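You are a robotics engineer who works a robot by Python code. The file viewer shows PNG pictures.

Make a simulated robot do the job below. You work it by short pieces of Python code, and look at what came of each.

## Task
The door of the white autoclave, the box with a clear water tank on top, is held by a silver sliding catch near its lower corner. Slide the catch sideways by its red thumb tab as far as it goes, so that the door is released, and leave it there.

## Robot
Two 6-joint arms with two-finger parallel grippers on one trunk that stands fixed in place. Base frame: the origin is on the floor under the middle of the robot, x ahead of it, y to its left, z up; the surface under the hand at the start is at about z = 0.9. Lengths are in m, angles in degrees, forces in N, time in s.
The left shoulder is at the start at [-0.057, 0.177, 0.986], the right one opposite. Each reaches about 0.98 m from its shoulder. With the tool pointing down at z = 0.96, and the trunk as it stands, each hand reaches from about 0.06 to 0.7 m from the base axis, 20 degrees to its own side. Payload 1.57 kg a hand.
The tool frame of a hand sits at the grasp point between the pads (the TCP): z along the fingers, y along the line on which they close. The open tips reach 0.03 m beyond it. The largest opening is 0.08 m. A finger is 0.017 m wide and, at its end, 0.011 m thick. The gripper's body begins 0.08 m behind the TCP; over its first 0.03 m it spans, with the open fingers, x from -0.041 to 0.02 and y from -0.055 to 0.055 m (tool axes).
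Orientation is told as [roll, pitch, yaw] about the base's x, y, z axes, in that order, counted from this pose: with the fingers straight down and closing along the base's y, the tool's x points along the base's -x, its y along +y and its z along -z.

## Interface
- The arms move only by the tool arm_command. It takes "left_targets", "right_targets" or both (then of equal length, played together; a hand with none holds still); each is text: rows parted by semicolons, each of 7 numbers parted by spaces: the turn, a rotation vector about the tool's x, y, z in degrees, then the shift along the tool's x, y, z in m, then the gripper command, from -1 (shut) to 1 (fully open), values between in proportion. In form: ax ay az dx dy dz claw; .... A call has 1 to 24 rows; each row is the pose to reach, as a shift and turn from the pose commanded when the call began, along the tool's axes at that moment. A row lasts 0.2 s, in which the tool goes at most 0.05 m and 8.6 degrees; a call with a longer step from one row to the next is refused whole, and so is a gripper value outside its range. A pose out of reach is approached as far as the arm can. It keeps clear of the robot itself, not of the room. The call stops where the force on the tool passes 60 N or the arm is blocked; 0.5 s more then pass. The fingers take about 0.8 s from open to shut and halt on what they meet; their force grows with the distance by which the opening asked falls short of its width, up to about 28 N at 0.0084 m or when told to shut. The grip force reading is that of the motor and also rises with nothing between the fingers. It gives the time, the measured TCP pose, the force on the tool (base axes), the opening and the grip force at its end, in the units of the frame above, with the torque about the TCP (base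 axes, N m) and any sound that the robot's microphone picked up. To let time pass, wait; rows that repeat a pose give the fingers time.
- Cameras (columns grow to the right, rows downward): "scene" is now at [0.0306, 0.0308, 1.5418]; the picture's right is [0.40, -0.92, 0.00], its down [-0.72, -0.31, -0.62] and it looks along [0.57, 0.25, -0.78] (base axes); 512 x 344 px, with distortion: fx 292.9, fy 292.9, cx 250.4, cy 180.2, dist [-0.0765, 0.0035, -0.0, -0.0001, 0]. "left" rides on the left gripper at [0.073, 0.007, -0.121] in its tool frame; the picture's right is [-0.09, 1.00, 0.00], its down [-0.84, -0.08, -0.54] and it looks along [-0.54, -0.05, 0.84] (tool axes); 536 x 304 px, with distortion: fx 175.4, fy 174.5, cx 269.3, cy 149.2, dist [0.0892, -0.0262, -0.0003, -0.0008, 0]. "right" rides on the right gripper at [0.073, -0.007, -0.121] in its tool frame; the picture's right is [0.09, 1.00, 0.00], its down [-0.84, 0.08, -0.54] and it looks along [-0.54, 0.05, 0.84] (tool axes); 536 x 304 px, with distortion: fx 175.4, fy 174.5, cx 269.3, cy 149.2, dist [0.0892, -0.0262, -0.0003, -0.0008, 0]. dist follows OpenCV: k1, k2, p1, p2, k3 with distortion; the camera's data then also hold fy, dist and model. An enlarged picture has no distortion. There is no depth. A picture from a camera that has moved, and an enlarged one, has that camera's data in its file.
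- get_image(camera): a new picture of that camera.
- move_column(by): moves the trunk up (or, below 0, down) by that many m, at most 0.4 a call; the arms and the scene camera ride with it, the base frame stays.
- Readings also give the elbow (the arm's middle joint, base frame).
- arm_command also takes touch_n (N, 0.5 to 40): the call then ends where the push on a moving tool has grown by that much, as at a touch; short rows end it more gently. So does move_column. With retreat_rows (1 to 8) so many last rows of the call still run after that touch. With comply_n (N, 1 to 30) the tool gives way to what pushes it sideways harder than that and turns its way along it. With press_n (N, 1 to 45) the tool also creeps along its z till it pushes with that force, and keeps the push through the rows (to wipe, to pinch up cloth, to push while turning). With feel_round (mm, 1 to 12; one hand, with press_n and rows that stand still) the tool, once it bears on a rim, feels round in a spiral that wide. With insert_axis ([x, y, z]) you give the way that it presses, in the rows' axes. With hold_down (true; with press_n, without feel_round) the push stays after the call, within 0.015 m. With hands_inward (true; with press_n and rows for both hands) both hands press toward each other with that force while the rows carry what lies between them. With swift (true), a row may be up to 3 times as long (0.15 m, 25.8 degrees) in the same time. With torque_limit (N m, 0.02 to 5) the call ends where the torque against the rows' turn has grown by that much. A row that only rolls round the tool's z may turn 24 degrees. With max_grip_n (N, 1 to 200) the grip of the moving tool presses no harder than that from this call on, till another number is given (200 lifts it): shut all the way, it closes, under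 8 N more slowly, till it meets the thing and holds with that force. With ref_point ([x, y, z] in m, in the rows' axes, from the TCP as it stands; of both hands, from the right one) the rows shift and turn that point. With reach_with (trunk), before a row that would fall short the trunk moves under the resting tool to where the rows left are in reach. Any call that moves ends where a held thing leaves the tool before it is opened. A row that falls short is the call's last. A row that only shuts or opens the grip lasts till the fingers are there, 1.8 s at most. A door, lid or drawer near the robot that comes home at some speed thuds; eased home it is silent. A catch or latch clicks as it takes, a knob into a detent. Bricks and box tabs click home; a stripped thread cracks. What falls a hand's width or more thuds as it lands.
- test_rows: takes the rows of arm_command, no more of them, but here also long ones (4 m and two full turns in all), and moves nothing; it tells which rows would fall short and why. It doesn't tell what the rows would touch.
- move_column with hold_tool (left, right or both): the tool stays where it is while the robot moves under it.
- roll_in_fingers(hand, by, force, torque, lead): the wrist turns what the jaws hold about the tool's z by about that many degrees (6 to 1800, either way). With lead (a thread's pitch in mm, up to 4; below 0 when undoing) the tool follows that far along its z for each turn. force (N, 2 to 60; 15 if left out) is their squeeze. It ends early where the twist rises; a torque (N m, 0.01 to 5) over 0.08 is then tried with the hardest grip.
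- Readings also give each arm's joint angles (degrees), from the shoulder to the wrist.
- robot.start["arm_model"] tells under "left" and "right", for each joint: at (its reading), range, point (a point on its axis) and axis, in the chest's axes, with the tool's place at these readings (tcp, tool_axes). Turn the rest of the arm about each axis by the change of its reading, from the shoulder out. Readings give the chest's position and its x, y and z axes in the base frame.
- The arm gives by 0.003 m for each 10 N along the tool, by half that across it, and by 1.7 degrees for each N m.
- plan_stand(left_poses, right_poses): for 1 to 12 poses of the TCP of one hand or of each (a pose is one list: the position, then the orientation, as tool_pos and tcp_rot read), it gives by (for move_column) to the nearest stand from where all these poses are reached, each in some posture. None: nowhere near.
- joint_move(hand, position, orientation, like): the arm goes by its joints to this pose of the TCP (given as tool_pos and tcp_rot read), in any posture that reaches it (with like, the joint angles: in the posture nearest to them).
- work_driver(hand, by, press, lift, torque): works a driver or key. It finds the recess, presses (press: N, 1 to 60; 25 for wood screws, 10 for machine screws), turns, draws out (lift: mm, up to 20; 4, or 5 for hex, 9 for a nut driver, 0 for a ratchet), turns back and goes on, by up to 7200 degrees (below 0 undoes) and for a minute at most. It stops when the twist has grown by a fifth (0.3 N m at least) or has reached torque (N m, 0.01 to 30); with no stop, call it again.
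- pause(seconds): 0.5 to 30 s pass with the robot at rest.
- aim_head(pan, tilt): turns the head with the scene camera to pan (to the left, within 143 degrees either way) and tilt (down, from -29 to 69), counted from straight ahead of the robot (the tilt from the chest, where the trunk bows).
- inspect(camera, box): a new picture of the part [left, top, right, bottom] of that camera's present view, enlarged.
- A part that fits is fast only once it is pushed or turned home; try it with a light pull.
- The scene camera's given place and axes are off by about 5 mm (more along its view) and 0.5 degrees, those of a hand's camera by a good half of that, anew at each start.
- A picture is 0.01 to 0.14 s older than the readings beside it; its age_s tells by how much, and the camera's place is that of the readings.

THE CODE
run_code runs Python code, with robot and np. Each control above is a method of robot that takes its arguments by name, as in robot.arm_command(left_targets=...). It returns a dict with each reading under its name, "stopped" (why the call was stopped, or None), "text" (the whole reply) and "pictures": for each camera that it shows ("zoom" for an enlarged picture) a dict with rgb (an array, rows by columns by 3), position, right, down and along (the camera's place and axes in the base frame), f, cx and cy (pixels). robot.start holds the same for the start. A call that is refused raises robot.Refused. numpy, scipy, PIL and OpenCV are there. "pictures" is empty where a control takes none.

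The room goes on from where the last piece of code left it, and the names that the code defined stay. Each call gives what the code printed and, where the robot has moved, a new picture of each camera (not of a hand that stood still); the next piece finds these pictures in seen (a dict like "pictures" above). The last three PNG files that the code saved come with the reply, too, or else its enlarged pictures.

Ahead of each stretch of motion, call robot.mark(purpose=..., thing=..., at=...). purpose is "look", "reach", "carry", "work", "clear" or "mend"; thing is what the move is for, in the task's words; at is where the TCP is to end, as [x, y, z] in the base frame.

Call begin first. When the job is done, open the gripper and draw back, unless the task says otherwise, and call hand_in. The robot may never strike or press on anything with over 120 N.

Request:
begin()

```text
The code runs in /workdir/runs/start0.
t: 0.0
left_tool_pos: [0.393, 0.417, 1.2045]
left_tcp_rot: [0.0, 0.0, -0.1]
left_contact_force: [0.9, 0.7, 0.4]
left_torque: [0.0, -0.03, 0.01]
left_grip_width: 0.08
left_finger_force: 0.1
left_joint angles: [32.4, 13.4, 0.0, 58.6, 4.5, 82.9, -32.6]
left_elbow: [0.0583, 0.2195, 1.3076]
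right_tool_pos: [0.4139, 0.0044, 1.2297]
right_tcp_rot: [0.0, 0.0, 0.0]
right_contact_force: [-0.1, 0.4, -0.9]
right_torque: [0.0, 0.0, 0.01]
right_grip_width: 0.0803
right_finger_force: 0.0
right_joint angles: [-24.4, 14.5, 0.0, 52.1, -3.5, 82.3, 24.6]
right_elbow: [0.0698, -0.1414, 1.3016]
trunk travel left (down, up): [-0.269, 0.059]
chest position: [-0.0866, 0.0008, 0.9898]
chest axes: [[0.9892, 0.0, -0.1469], [0.0, 1.0, 0.0], [0.1469, 0.0, 0.9892]]
head pan, tilt: [23.3, 51.4]
at 0 s; pictures: scene, right, left
```

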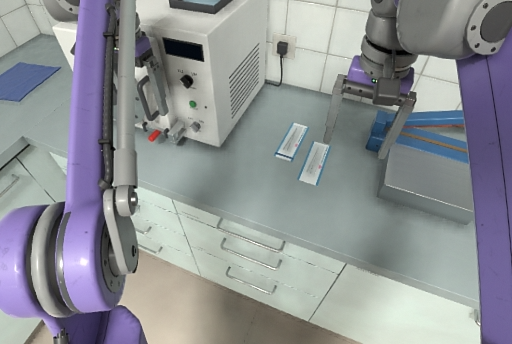

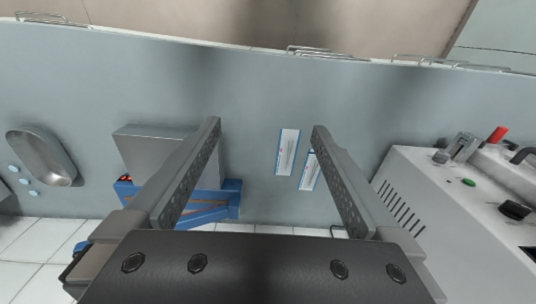

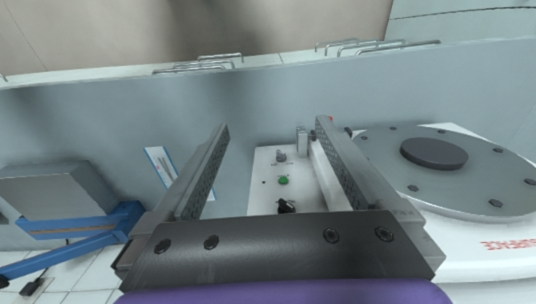

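```python
from PIL import Image
print(robot.start.keys())
for k,p in robot.start['pictures'].items():
    print(k,{a:b for a,b in p.items() if a!='rgb'})
z1=robot.inspect(camera='scene',box=[120,90,220,160])
z2=robot.inspect(camera='right',box=[420,110,536,190])
z3=robot.inspect(camera='left',box=[270,100,370,170])
for z in (z1,z2,z3):
    print(z['text']); print({a:(b if a!='rgb' else b.shape) for a,b in z['pictures']['zoom'].items()})
```

```text
dict_keys(['stopped', 'text', 't', 'left_tool_pos', 'left_tcp_rot', 'left_contact_force', 'left_torque', 'left_grip_width', 'left_finger_force', 'left_joint angles', 'left_elbow', 'right_tool_pos', 'right_tcp_rot', 'right_contact_force', 'right_torque', 'right_grip_width', 'right_finger_force', 'right_joint angles', 'right_elbow', 'trunk travel left (down, up)', 'chest position', 'chest axes', 'head pan, tilt', 'pictures', 'arm_model'])
scene {'position': array([0.0306, 0.0308, 1.5418]), 'right': array([ 0.3952, -0.9186,  0.    ]), 'down': array([-0.7181, -0.3089, -0.6237]), 'along': array([ 0.5729,  0.2465, -0.7817]), 'f': 292.9, 'cx': 250.4, 'cy': 180.2, 'fy': 292.9, 'dist': array([-0.0765,  0.0035, -0.    , -0.0001,  0.    ]), 'model': 'radial', 'age_s': 0.03}
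right {'position': array([ 0.3406, -0.0045,  1.3485]), 'right': array([-9.070e-02,  9.958e-01,  8.000e-04]), 'down': array([0.8368, 0.0758, 0.5423]), 'along': array([ 0.5399,  0.0499, -0.8402]), 'f': 175.4, 'cx': 269.3, 'cy': 149.2, 'fy': 174.5, 'dist': array([ 0.0892, -0.0262, -0.0003, -0.0008,  0.    ]), 'model': 'radial', 'age_s': 0.042}
left {'position': array([0.32  , 0.4245, 1.3254]), 'right': array([0.0905, 0.996 , 0.0016]), 'down': array([ 0.8368, -0.0769,  0.5422]), 'along': array([ 0.5401, -0.0477, -0.8402]), 'f': 175.4, 'cx': 269.3, 'cy': 149.2, 'fy': 174.5, 'dist': array([ 0.0892, -0.0262, -0.0003, -0.0008,  0.    ]), 'model': 'radial', 'age_s': 0.021}
4.79 times; it has an f, cx and cy of its own
{'position': array([0.0306, 0.0308, 1.5418]), 'right': array([ 0.3952, -0.9186,  0.    ]), 'down': array([-0.7181, -0.3089, -0.6237]), 'along': array([ 0.5729,  0.2465, -0.7817]), 'f': 1403.3, 'cx': 648.5, 'cy': 442.2, 'age_s': 0.03, 'rgb': (346, 512, 3)}
4.00 times; it has an f, cx and cy of its own
{'position': array([ 0.3406, -0.0045,  1.3485]), 'right': array([-9.070e-02,  9.958e-01,  8.000e-04]), 'down': array([0.8368, 0.0758, 0.5423]), 'along': array([ 0.5399,  0.0499, -0.8402]), 'f': 701.6, 'cx': -518.6, 'cy': 149.9, 'age_s': 0.042, 'rgb': (306, 536, 3)}
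4.38 times; it has an f, cx and cy of its own
{'position': array([0.32  , 0.4245, 1.3254]), 'right': array([0.0905, 0.996 , 0.0016]), 'down': array([ 0.8368, -0.0769,  0.5422]), 'along': array([ 0.5401, -0.0477, -0.8402]), 'f': 767.4, 'cx': 51.4, 'cy': 214.9, 'age_s': 0.021, 'rgb': (306, 536, 3)}
at 0 s; pictures: 002_zoom.png, 003_zoom.png, 004_zoom.png
```

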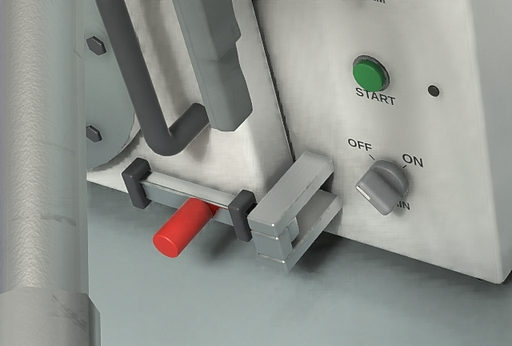

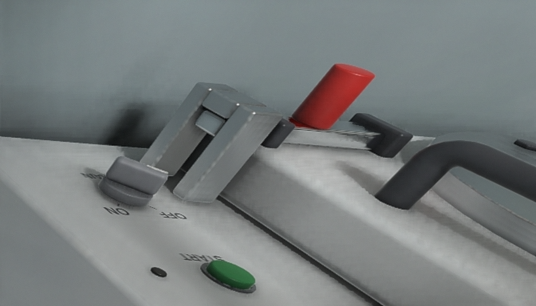

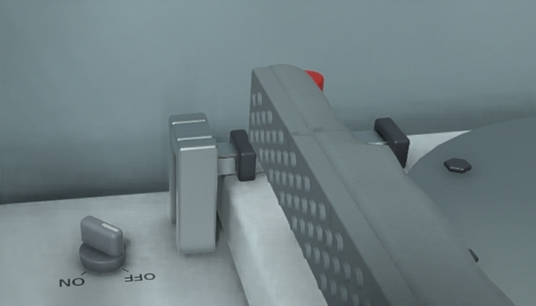

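```python
def ray(p,u,v):
    d=p['along']+p['right']*(u-p['cx'])/p['f']+p['down']*(v-p['cy'])/p.get('fy',p['f'])
    return p['position'],d/np.linalg.norm(d)
def tri(*rs):
    A=np.zeros((3,3));b=np.zeros(3)
    for o,d in rs:
        M=np.eye(3)-np.outer(d,d);A+=M;b+=M@o
    x=np.linalg.solve(A,b)
    return x.round(4),[round(float(np.linalg.norm(np.cross(x-o,d))),4) for o,d in rs]
def proj(p,x):
    d=np.array(x)-p['position'];z=d@p['along']
    return p['cx']+p['f']*(d@p['right'])/z,p['cy']+p.get('fy',p['f'])*(d@p['down'])/z
S,R,L=[z['pictures']['zoom'] for z in (z1,z2,z3)]
print('tab tip',tri(ray(S,166,244),ray(R,354,70)))
print('tab base',tri(ray(S,203,207),ray(R,310,123)))
print('left guide top front',tri(ray(S,128,175),ray(R,395,131),ray(L,399,141)))
print('keeper top front',tri(ray(S,263,221),ray(R,260,113),ray(L,197,148)))
for n,p in zip('SRL',(S,R,L)):
    Image.fromarray(p['rgb']).resize((p['rgb'].shape[1]*2,p['rgb'].shape[0]*2),Image.LANCZOS).save(n+'.png')
```

```text
tab tip (array([0.4799, 0.536 , 0.9659]), [0.002, 0.002])
tab base (array([0.5161, 0.5347, 0.9666]), [0.0027, 0.0027])
left guide top front (array([0.5166, 0.5872, 0.9721]), [0.0016, 0.0006, 0.0015])
keeper top front (array([0.5075, 0.4822, 0.9802]), [0.0018, 0.0012, 0.0009])
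at 0 s; pictures: S.png, R.png, L.png
```

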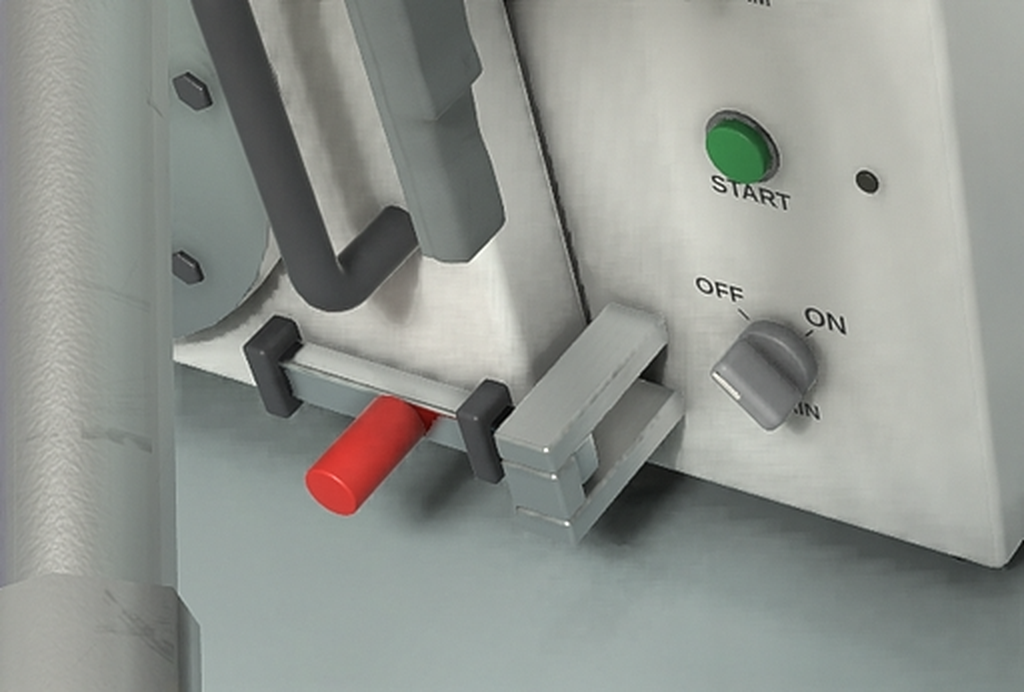

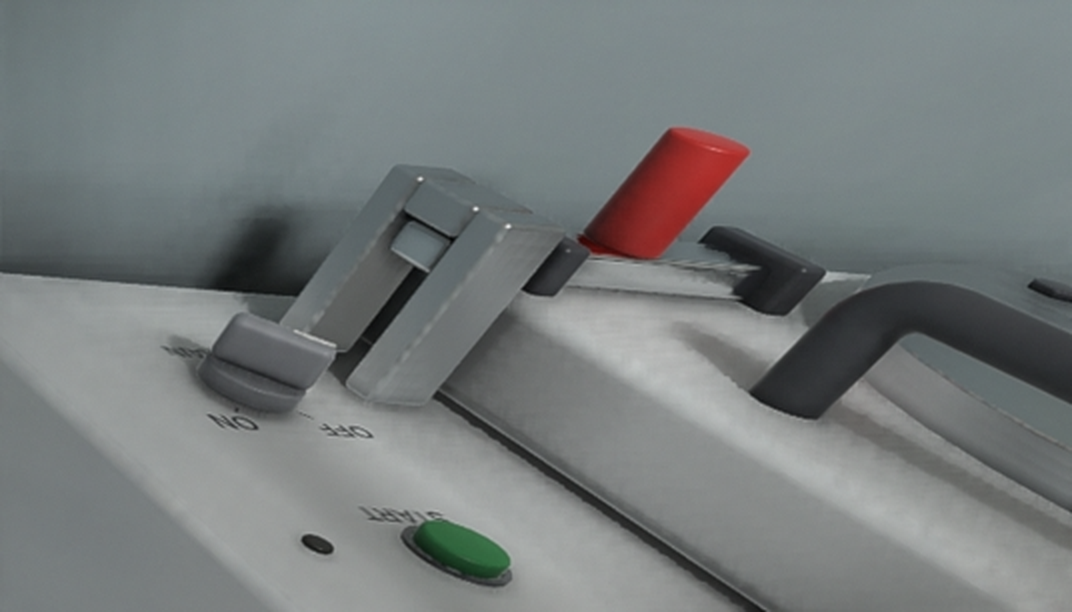

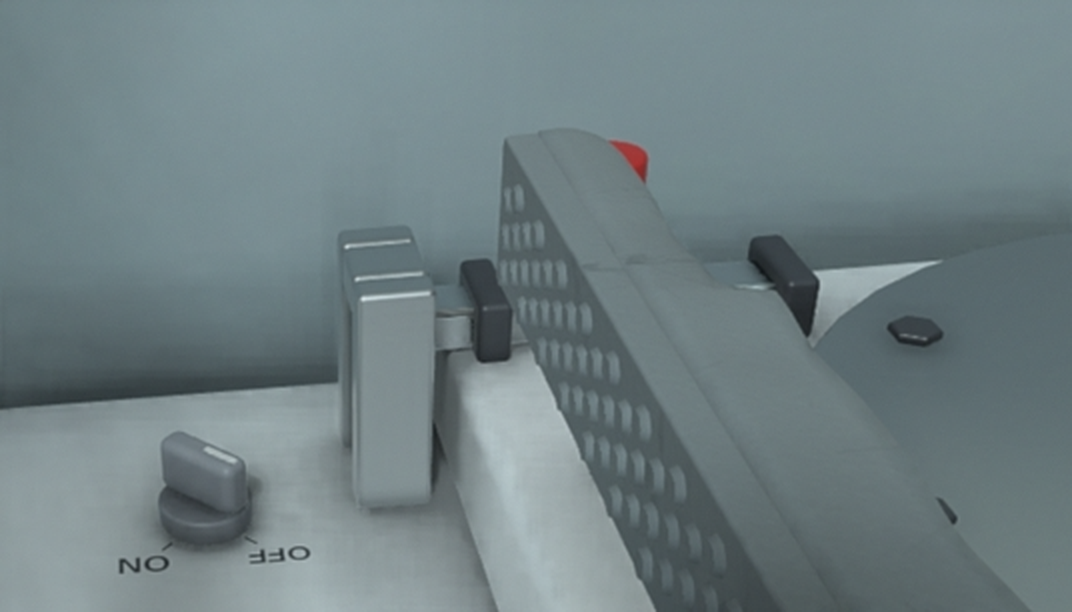

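```python
z4=robot.inspect(camera='scene',box=[30,0,290,175])
z5=robot.inspect(camera='left',box=[240,80,536,280])
z6=robot.inspect(camera='right',box=[360,100,536,304])
print(robot.start['arm_model']['left'])
```

```text
{'at': [32.35, 13.38, 0.0, 58.56, 4.54, 82.86, -32.63], 'range': [[-129.0, 129.0], [-52.0, 84.0], [0.0, 0.0], [28.0, 167.0], [-164.0, 164.0], [-115.0, 115.0], [-172.0, 172.0]], 'point': [[0.03, 0.1766, -0.1619], [0.03, 0.1766, 0.0], [0.0501, 0.1893, 0.1002], [0.0971, 0.219, 0.3339], [0.3254, 0.3637, 0.4991], [0.4099, 0.4172, 0.4991], [0.4194, 0.4172, 0.4348]], 'axis': [[0.0, 0.0, 1.0], [0.0, 0.0, 0.0], [0.0, 0.0, 0.0], [0.0, 0.0, 0.0], [-0.8448, -0.5351, 0.0], [-0.5334, 0.8421, -0.0791], [-0.1469, -0.0002, 0.9892]], 'slides': [False, False, False, False, False, False, False], 'tcp': [0.4422, 0.4172, 0.2815], 'tool_axes': [[-0.9892, 0.0, -0.1469], [-0.0001, 1.0, 0.0002], [0.1469, 0.0002, -0.9892]]}
at 0 s; pictures: 005_zoom.png, 006_zoom.png, 007_zoom.png
```

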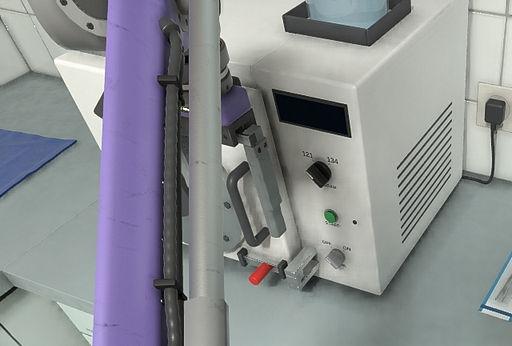

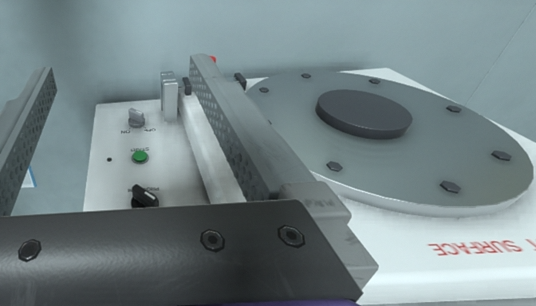

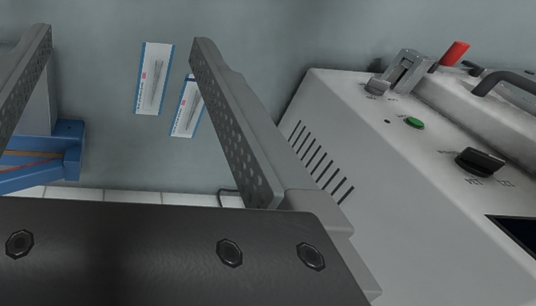

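```python
def T(s=None,r=None,l=None):
    rs=[ray(p,(q[0]-.5)/2,(q[1]-.5)/2) for p,q in ((S,s),(R,r),(L,l)) if q]
    return tri(*rs)
print('keeper tfr',T((547,451),(508,227),(362,297)))
print('keeper tfl',T((497,433),(563,232),(431,292)))
print('keeper tbr',T((667,322),(365,400),(360,505)))
print('keeper low f',T((568,521),(420,180),(347,246)))
print('lguide',T((256,348),(812,268),(803,281)))
print('rguide',T((468,414),(578,250),(493,305)))
print('handle corner',T((335,290),(905,295)))
print('handle base',T((405,228),(787,400)))
print('tab tip',T((332,490),(709,141)))
print('tab base',T((402,418),(620,243)))
def onz(p,u,v,z):
    o,d=ray(p,(u-.5)/2,(v-.5)/2);return o+d*(z-o[2])/d[2]
for p,a,b in ((L,(0,408),(338,381)),(S,(1003,567),(650,466)),(R,(0,273),(296,296)),(S,(460,404),(296,352)),(L,(820,268),(940,261))):
    A,B=onz(p,*a,.91),onz(p,*b,.91);print(A.round(3),B.round(3),np.degrees(np.arctan2(*(B-A)[[1,0]])))
```

```text
keeper tfr (array([0.5057, 0.4736, 0.9828]), [0.0028, 0.0023, 0.0006])
keeper tfl (array([0.5057, 0.4907, 0.9833]), [0.0025, 0.0022, 0.0005])
keeper tbr (array([0.5712, 0.4732, 0.9813]), [0.0033, 0.0027, 0.0007])
keeper low f (array([0.5061, 0.4738, 0.9532]), [0.0021, 0.0017, 0.0005])
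lguide (array([0.5144, 0.5856, 0.9768]), [0.0028, 0.002, 0.0009])
rguide (array([0.514 , 0.5078, 0.9777]), [0.0024, 0.002, 0.0005])
handle corner (array([0.4906, 0.5195, 1.0378]), [0.002, 0.002])
handle base (array([0.5276, 0.5235, 1.0324]), [0.003, 0.003])
tab tip (array([0.4799, 0.5365, 0.9655]), [0.0023, 0.0023])
tab base (array([0.5161, 0.5369, 0.9643]), [0.0026, 0.0026])
[0.576 0.369 0.91 ] [0.575 0.476 0.91 ] 90.11418932948135
[0.575 0.367 0.91 ] [0.571 0.494 0.91 ] 91.86888061460505
[0.576 0.4   0.91 ] [0.576 0.514 0.91 ] 90.14398876441997
[0.572 0.568 0.91 ] [0.572 0.634 0.91 ] 89.90923140344235
[0.549 0.622 0.91 ] [0.55  0.657 0.91 ] 88.5392349634054
at 0 s; pictures: none, as the robot has not moved
```

```python
from scipy.spatial.transform import Rotation as Rot
RD=np.diag([-1.,1,-1])
def Rof(rpy): return Rot.from_euler('xyz',rpy,degrees=True).as_matrix()@RD
def mkrows(p0,R0,poses):
    out=[]
    for p,Rm,g in poses:
        rv=Rot.from_matrix(R0.T@Rm).as_rotvec(degrees=True);d=R0.T@(np.array(p)-p0)
        out.append(' '.join(f'{v:.5f}' for v in [*rv,*d,g]))
    return '; '.join(out)
p0=np.array(robot.start['left_tool_pos']);R0=Rof(robot.start['left_tcp_rot'])
Rg=Rof([0,-45,0]);pg=np.array([0.481,0.536,0.979]);pre=pg-0.055*Rg[:,2]
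N=10;poses=[]
for i in range(1,N+1):
    t=i/N;s=t*t*(3-2*t)
    poses.append((p0+(pre-p0)*s,Rof([0,-45*s,0]),1-s*1.0))
print(pre)
print(robot.test_rows(left_targets=mkrows(p0,R0,poses+[(pg,Rg,0),(pg+[0,.045,0],Rg,0),(pg+[0,.045,0]-.12*Rg[:,2],Rg,0)]))['text'])
```

```text
[0.44210913 0.536      1.01789087]
every row is in reach
at 0 s; pictures: scene
```

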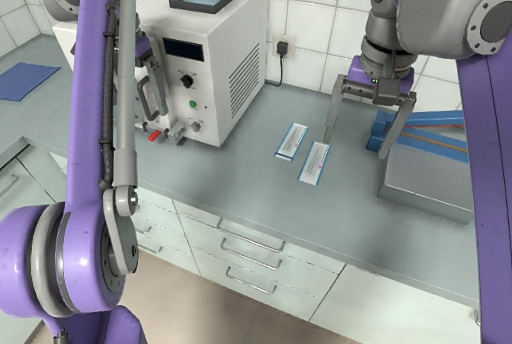

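```python
robot.mark(purpose='reach',thing='red thumb tab of the sliding catch',at=pg.tolist())
r=robot.arm_command(left_targets=mkrows(p0,R0,poses))
print(r['text'])
pc=pre.copy()
za=robot.inspect(camera='left',box=[190,70,350,190])['pictures']['zoom']
zb=robot.inspect(camera='right',box=[430,90,536,170])['pictures']['zoom']
zc=robot.inspect(camera='scene',box=[110,90,210,160])['pictures']['zoom']
for z in (za,zb,zc): print(proj(z,[0.4799,0.5365,0.9655]),proj(z,[0.516,0.5365,0.965]))
```

```text
t: 2.4
left_tool_pos: [0.4416, 0.536, 1.0184]
left_tcp_rot: [-0.1, -44.9, 0.4]
left_contact_force: [0.0, 0.2, 0.2]
left_torque: [-0.02, -0.03, 0.02]
left_grip_width: 0.041
left_finger_force: 0.1
left_joint angles: [49.2, 12.5, 0.0, 108.3, 45.5, 58.3, -62.5]
left_elbow: [0.0388, 0.232, 1.3079]
right_tool_pos: [0.4139, 0.0045, 1.2297]
right_tcp_rot: [0.0, 0.0, 0.0]
right_contact_force: [-0.2, 0.2, 0.1]
right_torque: [-0.01, -0.01, 0.02]
right_grip_width: 0.0803
right_finger_force: 0.0
right_joint angles: [-24.4, 14.5, 0.0, 52.1, -3.5, 82.3, 24.6]
right_elbow: [0.0698, -0.1414, 1.3016]
left joints allow a turn about the tool's z of: [110.0, -230.0]
trunk travel left (down, up): [-0.269, 0.059]
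chest position: [-0.0866, 0.0008, 0.9898]
chest axes: [[0.9892, 0.0, -0.1469], [0.0, 1.0, 0.0], [0.1469, 0.0001, 0.9892]]
head pan, tilt: [23.3, 51.4]
(np.float64(266.9280991353274), np.float64(89.39616320009107)) (np.float64(271.2354341191921), np.float64(121.17598596279043))
(np.float64(341.743471592379), np.float64(142.71698248901652)) (np.float64(297.3706404827593), np.float64(193.95993739910637))
(np.float64(214.58263042105943), np.float64(241.361829700819)) (np.float64(249.88384447656193), np.float64(204.32483277196445))
at 2 s; pictures: scene, left, 011_zoom.png, 012_zoom.png, 013_zoom.png
```

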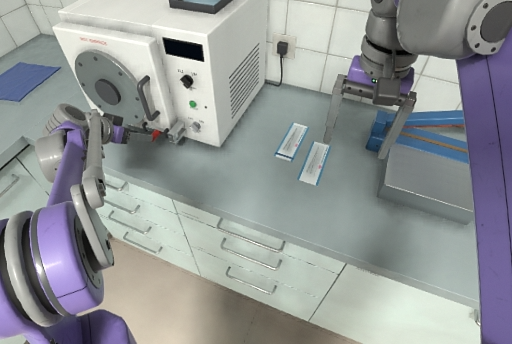

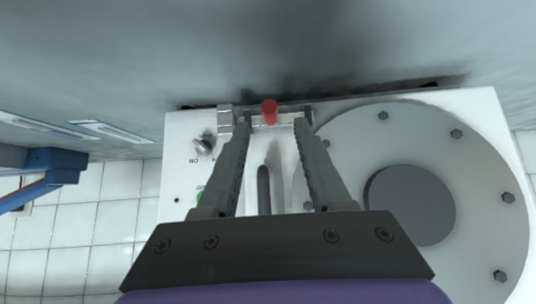

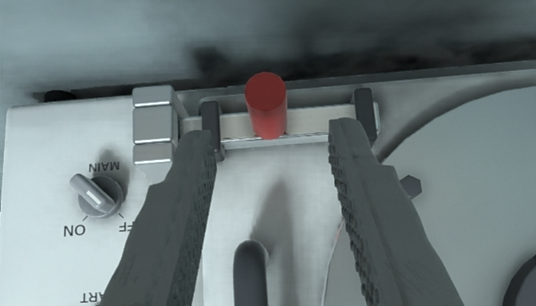

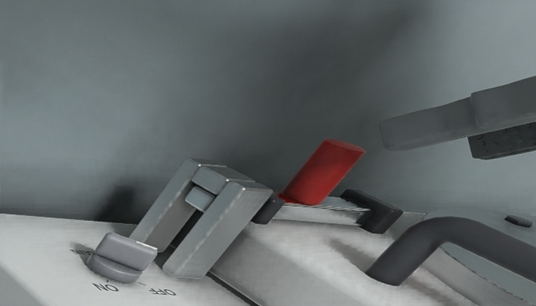

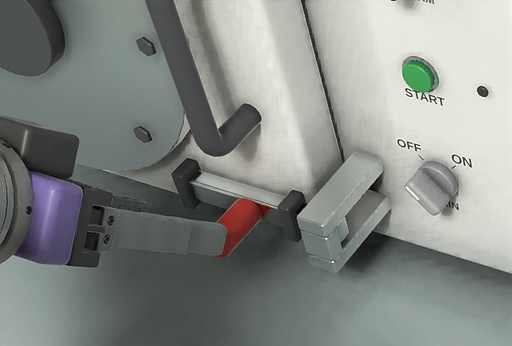

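```python
h=lambda p,u,v: ray(p,(u-.5)/2,(v-.5)/2)
print('tip',tri(ray(za,265,90),h(R,709,141)),tri(ray(za,265,90),h(S,332,490)))
print('keeper tfr',tri(ray(za,136,162),h(L,362,297)),tri(ray(za,136,162),h(R,508,227)))
print('lguide',tri(ray(za,367,139),h(L,803,281)))
print('lguide low',tri(ray(za,363,91),h(L,765,240)))
```

```text
tip (array([0.4805, 0.5362, 0.9666]), [0.0012, 0.0012]) (array([0.4783, 0.5352, 0.9655]), [0.001, 0.001])
keeper tfr (array([0.505 , 0.4725, 0.9847]), [0.0008, 0.0008]) (array([0.5057, 0.4722, 0.9851]), [0.0011, 0.0011])
lguide (array([0.5134, 0.5832, 0.9798]), [0.0014, 0.0014])
lguide low (array([0.5144, 0.5837, 0.9542]), [0.0009, 0.0009])
at 2 s; pictures: none, as the robot has not moved
```

```python
pg=np.array([0.4805,0.536,0.980])
robot.mark(purpose='reach',thing='red thumb tab of the sliding catch',at=pg.tolist())
poses=[(pc+(pg-pc)*s,Rg,g) for s,g in ((.2,-.05),(.5,-.12),(.78,-.2),(.94,-.2),(1,-.2),(1,-1))]
r=robot.arm_command(left_targets=mkrows(pc,Rg,poses),max_grip_n=20)
pc=pg.copy()
print(r['text'])
za=robot.inspect(camera='left',box=[170,70,370,200])['pictures']['zoom']
zb=robot.inspect(camera='right',box=[430,90,536,170])['pictures']['zoom']
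zc=robot.inspect(camera='scene',box=[110,90,210,160])['pictures']['zoom']
```

```text
t: 4.9
left_tool_pos: [0.4792, 0.5369, 0.9789]
left_tcp_rot: [-0.1, -45.0, 0.1]
left_contact_force: [0.9, -1.4, -0.1]
left_torque: [0.0, 0.08, -0.02]
left_grip_width: 0.0175
left_finger_force: 16.7
left_joint angles: [45.5, 19.1, 0.0, 112.5, 43.8, 55.7, -59.5]
left_elbow: [0.0642, 0.2577, 1.2958]
right_tool_pos: [0.414, 0.0041, 1.2297]
right_tcp_rot: [0.0, 0.0, 0.0]
right_contact_force: [-0.8, 0.4, 0.7]
right_torque: [-0.02, 0.0, -0.02]
right_grip_width: 0.0803
right_finger_force: 0.1
right_joint angles: [-24.4, 14.5, 0.0, 52.1, -3.5, 82.3, 24.6]
right_elbow: [0.0698, -0.1414, 1.3016]
left joints allow a turn about the tool's z of: [110.0, -230.0]
trunk travel left (down, up): [-0.269, 0.059]
chest position: [-0.0866, 0.0006, 0.9898]
chest axes: [[0.9892, 0.0, -0.1469], [0.0, 1.0, 0.0002], [0.1469, -0.0002, 0.9892]]
head pan, tilt: [23.3, 51.4]
at 5 s; pictures: scene, left, 016_zoom.png, 017_zoom.png, 018_zoom.png
```

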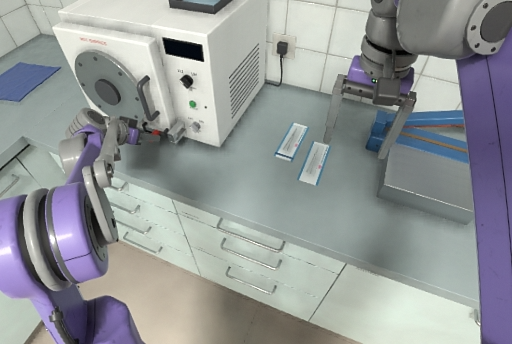

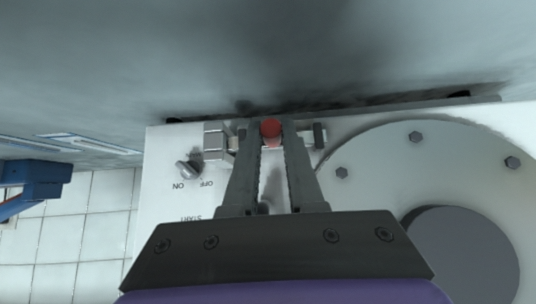

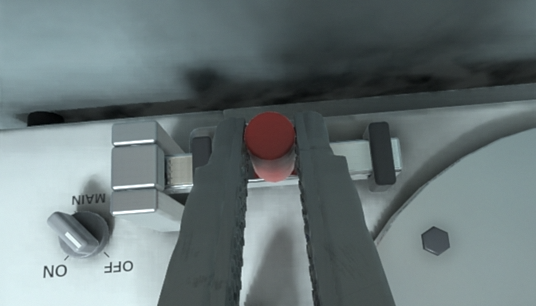

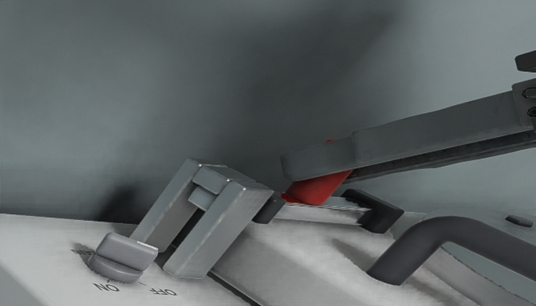

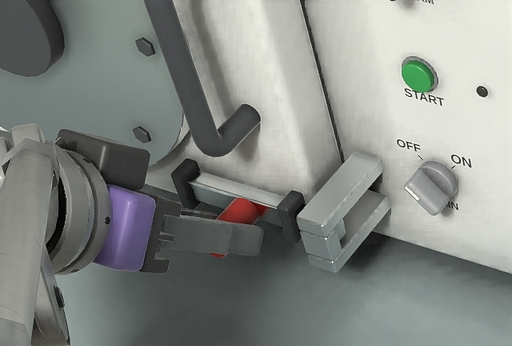

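```python
robot.mark(purpose='work',thing='sliding catch, by its red thumb tab',at=(pc+[0,.036,0]).tolist())
poses=[(pc+[0,d,0],Rg,-1) for d in (.004,.009,.014,.019,.023,.026,.029,.032,.035,.038,.041)]
r=robot.arm_command(left_targets=mkrows(pc,Rg,poses),touch_n=14)
print(r['text'])
za=robot.inspect(camera='left',box=[150,70,350,200])['pictures']['zoom']
zb=robot.inspect(camera='right',box=[430,90,536,170])['pictures']['zoom']
zc=robot.inspect(camera='scene',box=[110,90,210,160])['pictures']['zoom']
```

```text
t: 7.7
left_tool_pos: [0.48, 0.5675, 0.9803]
left_tcp_rot: [-0.6, -44.8, 0.2]
left_contact_force: [-1.4, -4.2, 2.5]
left_torque: [0.01, 0.06, 0.02]
left_grip_width: 0.0175
left_finger_force: 16.4
left_joint angles: [47.9, 22.9, 0.0, 110.9, 45.2, 57.9, -61.7]
left_elbow: [0.079, 0.2756, 1.2837]
right_tool_pos: [0.4135, 0.0021, 1.2289]
right_tcp_rot: [0.0, 0.0, 0.0]
right_contact_force: [-0.1, 0.0, 0.0]
right_torque: [0.01, 0.01, 0.01]
right_grip_width: 0.0803
right_finger_force: 0.0
right_joint angles: [-24.4, 14.5, 0.0, 52.2, -3.5, 82.3, 24.6]
right_elbow: [0.0698, -0.1414, 1.3016]
left joints allow a turn about the tool's z of: [110.0, -230.0]
trunk travel left (down, up): [-0.269, 0.059]
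chest position: [-0.0857, -0.0013, 0.9915]
chest axes: [[0.9892, 0.0001, -0.1466], [0.0, 1.0, 0.0006], [0.1466, -0.0006, 0.9892]]
head pan, tilt: [23.3, 51.4]
stopped in row 11 (left hand): the force on the tool changed by as much as was asked; the commanded pose now lies on the row's line, as far along as the tool got
at 8 s; pictures: scene, left, 021_zoom.png, 022_zoom.png, 023_zoom.png
```

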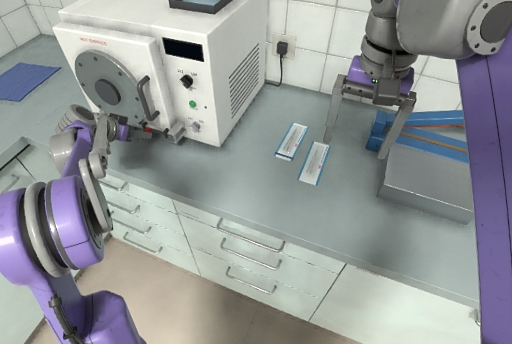

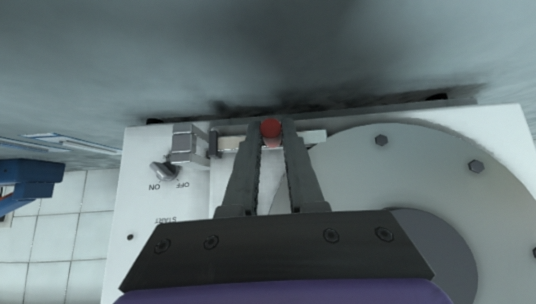

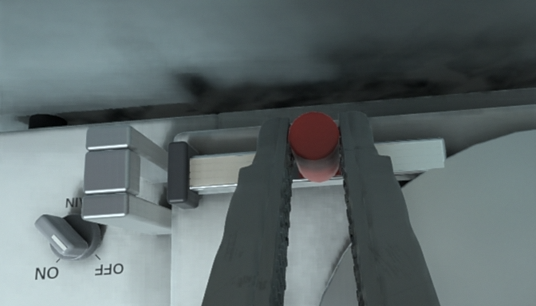

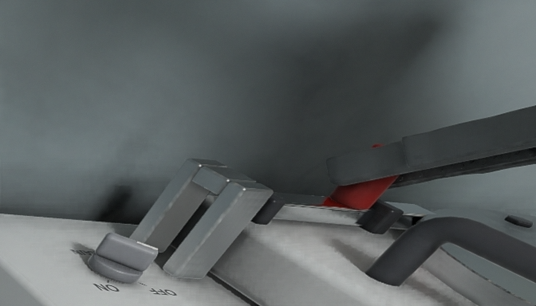

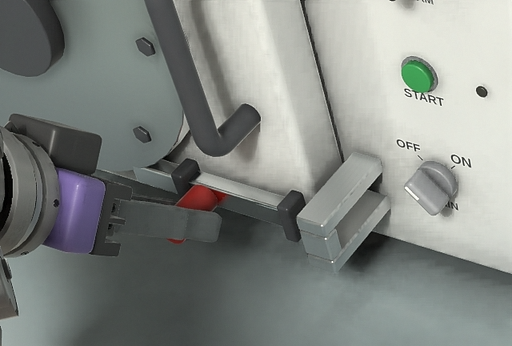

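```python
za=robot.inspect(camera='left',box=[190,110,280,170])['pictures']['zoom']
zb=robot.inspect(camera='right',box=[474,122,526,158])['pictures']['zoom']
zc=robot.inspect(camera='scene',box=[132,112,186,148])['pictures']['zoom']
for n,p in zip('abc',(za,zb,zc)):
    Image.fromarray(p['rgb']).resize((p['rgb'].shape[1]*2,p['rgb'].shape[0]*2),Image.LANCZOS).save(n+'.png')
```

```text
at 8 s; pictures: a.png, b.png, c.png
```

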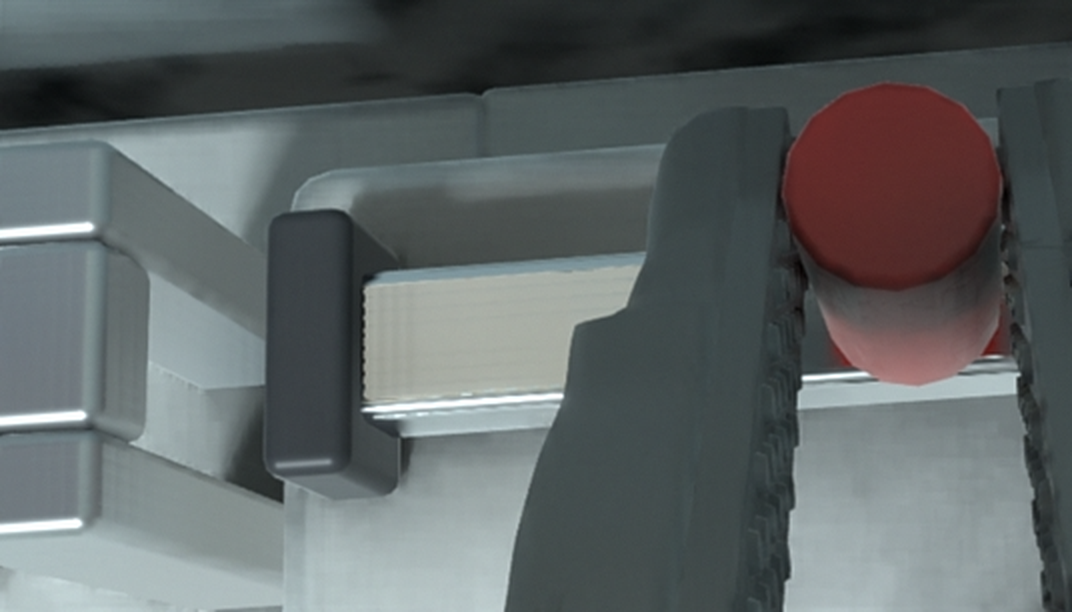

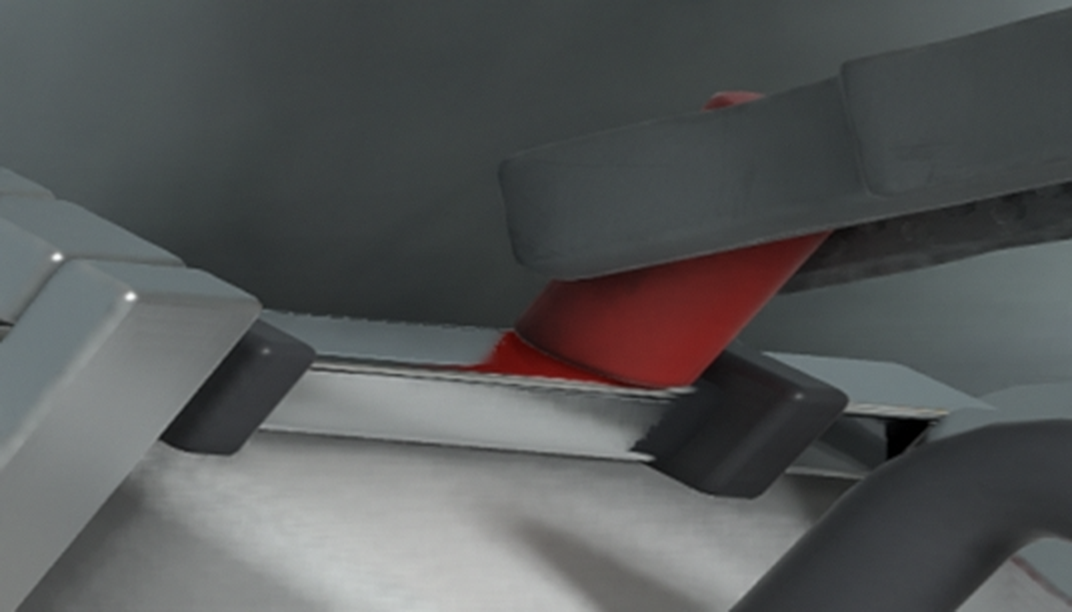

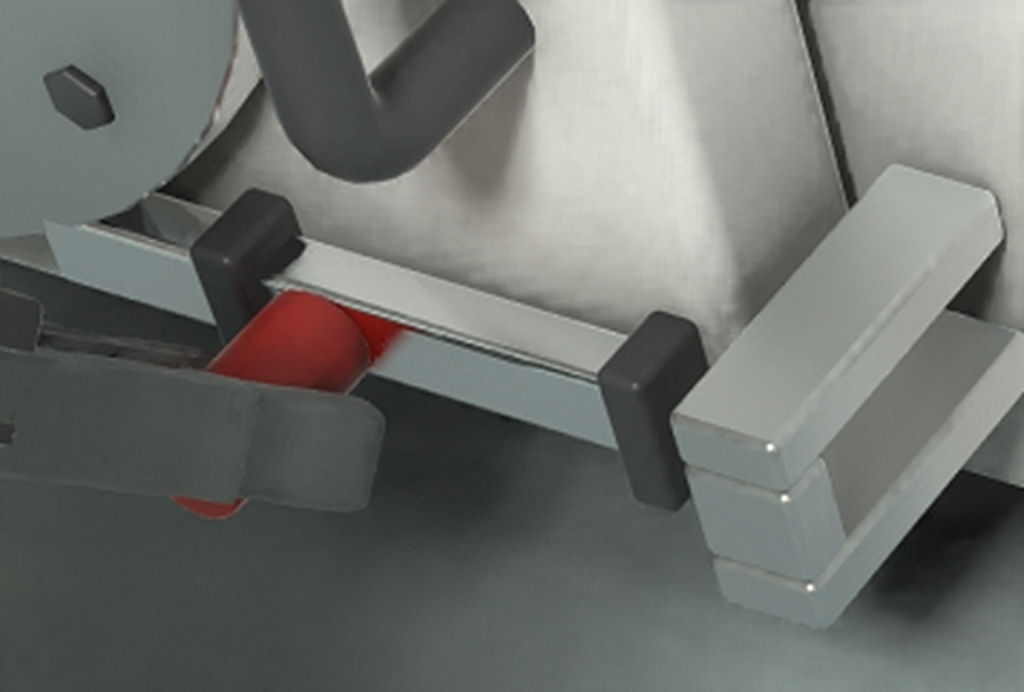

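```python
pc=np.array([0.4805,0.5675,0.980])
end=pc-0.13*Rg[:,2]
robot.mark(purpose='clear',thing='red thumb tab of the sliding catch',at=end.tolist())
poses=[(pc,Rg,-0.15)]+[(pc-d*Rg[:,2],Rg,g) for d,g in ((.012,-.15),(.038,0),(.07,.35),(.10,.7),(.122,1),(.13,1))]
r=robot.arm_command(left_targets=mkrows(pc,Rg,poses))
print(r['text'])
za=robot.inspect(camera='left',box=[200,60,320,140])['pictures']['zoom']
zb=robot.inspect(camera='right',box=[474,122,526,158])['pictures']['zoom']
zc=robot.inspect(camera='scene',box=[132,112,186,148])['pictures']['zoom']
```

```text
t: 10.3
left_tool_pos: [0.3866, 0.5681, 1.0716]
left_tcp_rot: [0.2, -45.0, 0.1]
left_contact_force: [-0.5, 0.5, -0.2]
left_torque: [-0.04, 0.0, 0.02]
left_grip_width: 0.0799
left_finger_force: 0.0
left_joint angles: [57.4, 8.8, 0.0, 100.6, 48.6, 64.2, -69.1]
left_elbow: [0.0201, 0.2207, 1.3181]
right_tool_pos: [0.4142, 0.002, 1.2287]
right_tcp_rot: [0.0, 0.0, 0.0]
right_contact_force: [0.1, -0.1, -0.5]
right_torque: [-0.01, -0.01, -0.02]
right_grip_width: 0.0803
right_finger_force: 0.2
right_joint angles: [-24.4, 14.5, 0.0, 52.1, -3.5, 82.3, 24.6]
right_elbow: [0.0698, -0.1414, 1.3016]
left joints allow a turn about the tool's z of: [100.0, -240.0]
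trunk travel left (down, up): [-0.269, 0.059]
chest position: [-0.0853, -0.0007, 0.9904]
chest axes: [[0.9892, 0.0, -0.1468], [0.0, 1.0, 0.0], [0.1468, 0.0, 0.9892]]
head pan, tilt: [23.3, 51.4]
at 10 s; pictures: scene, left, 029_zoom.png, 030_zoom.png, 031_zoom.png
```

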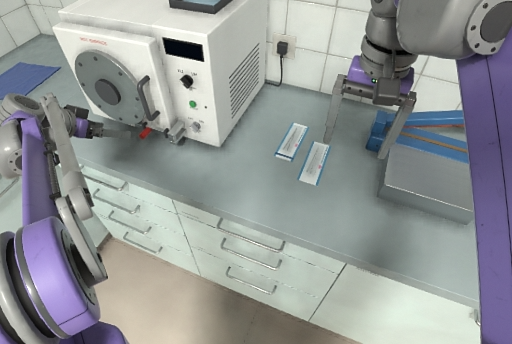

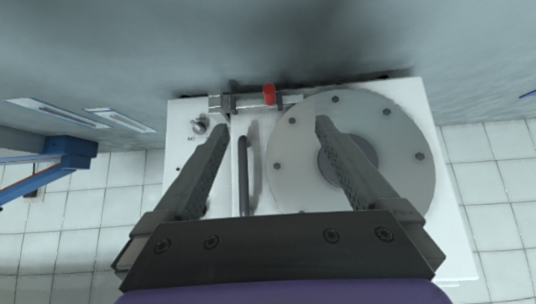

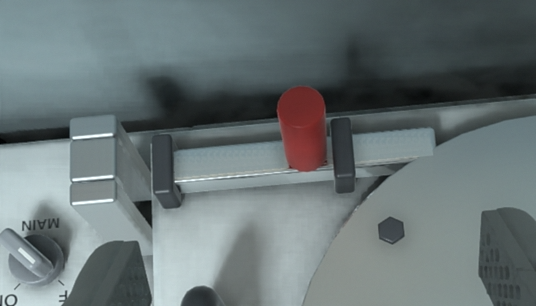

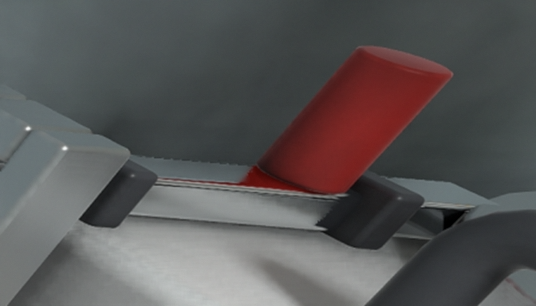

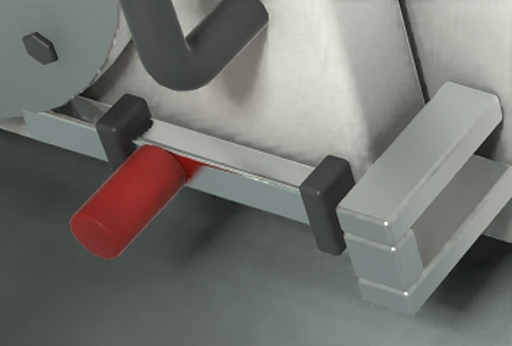

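Request:
hand_in()

```text
Handed in.
```

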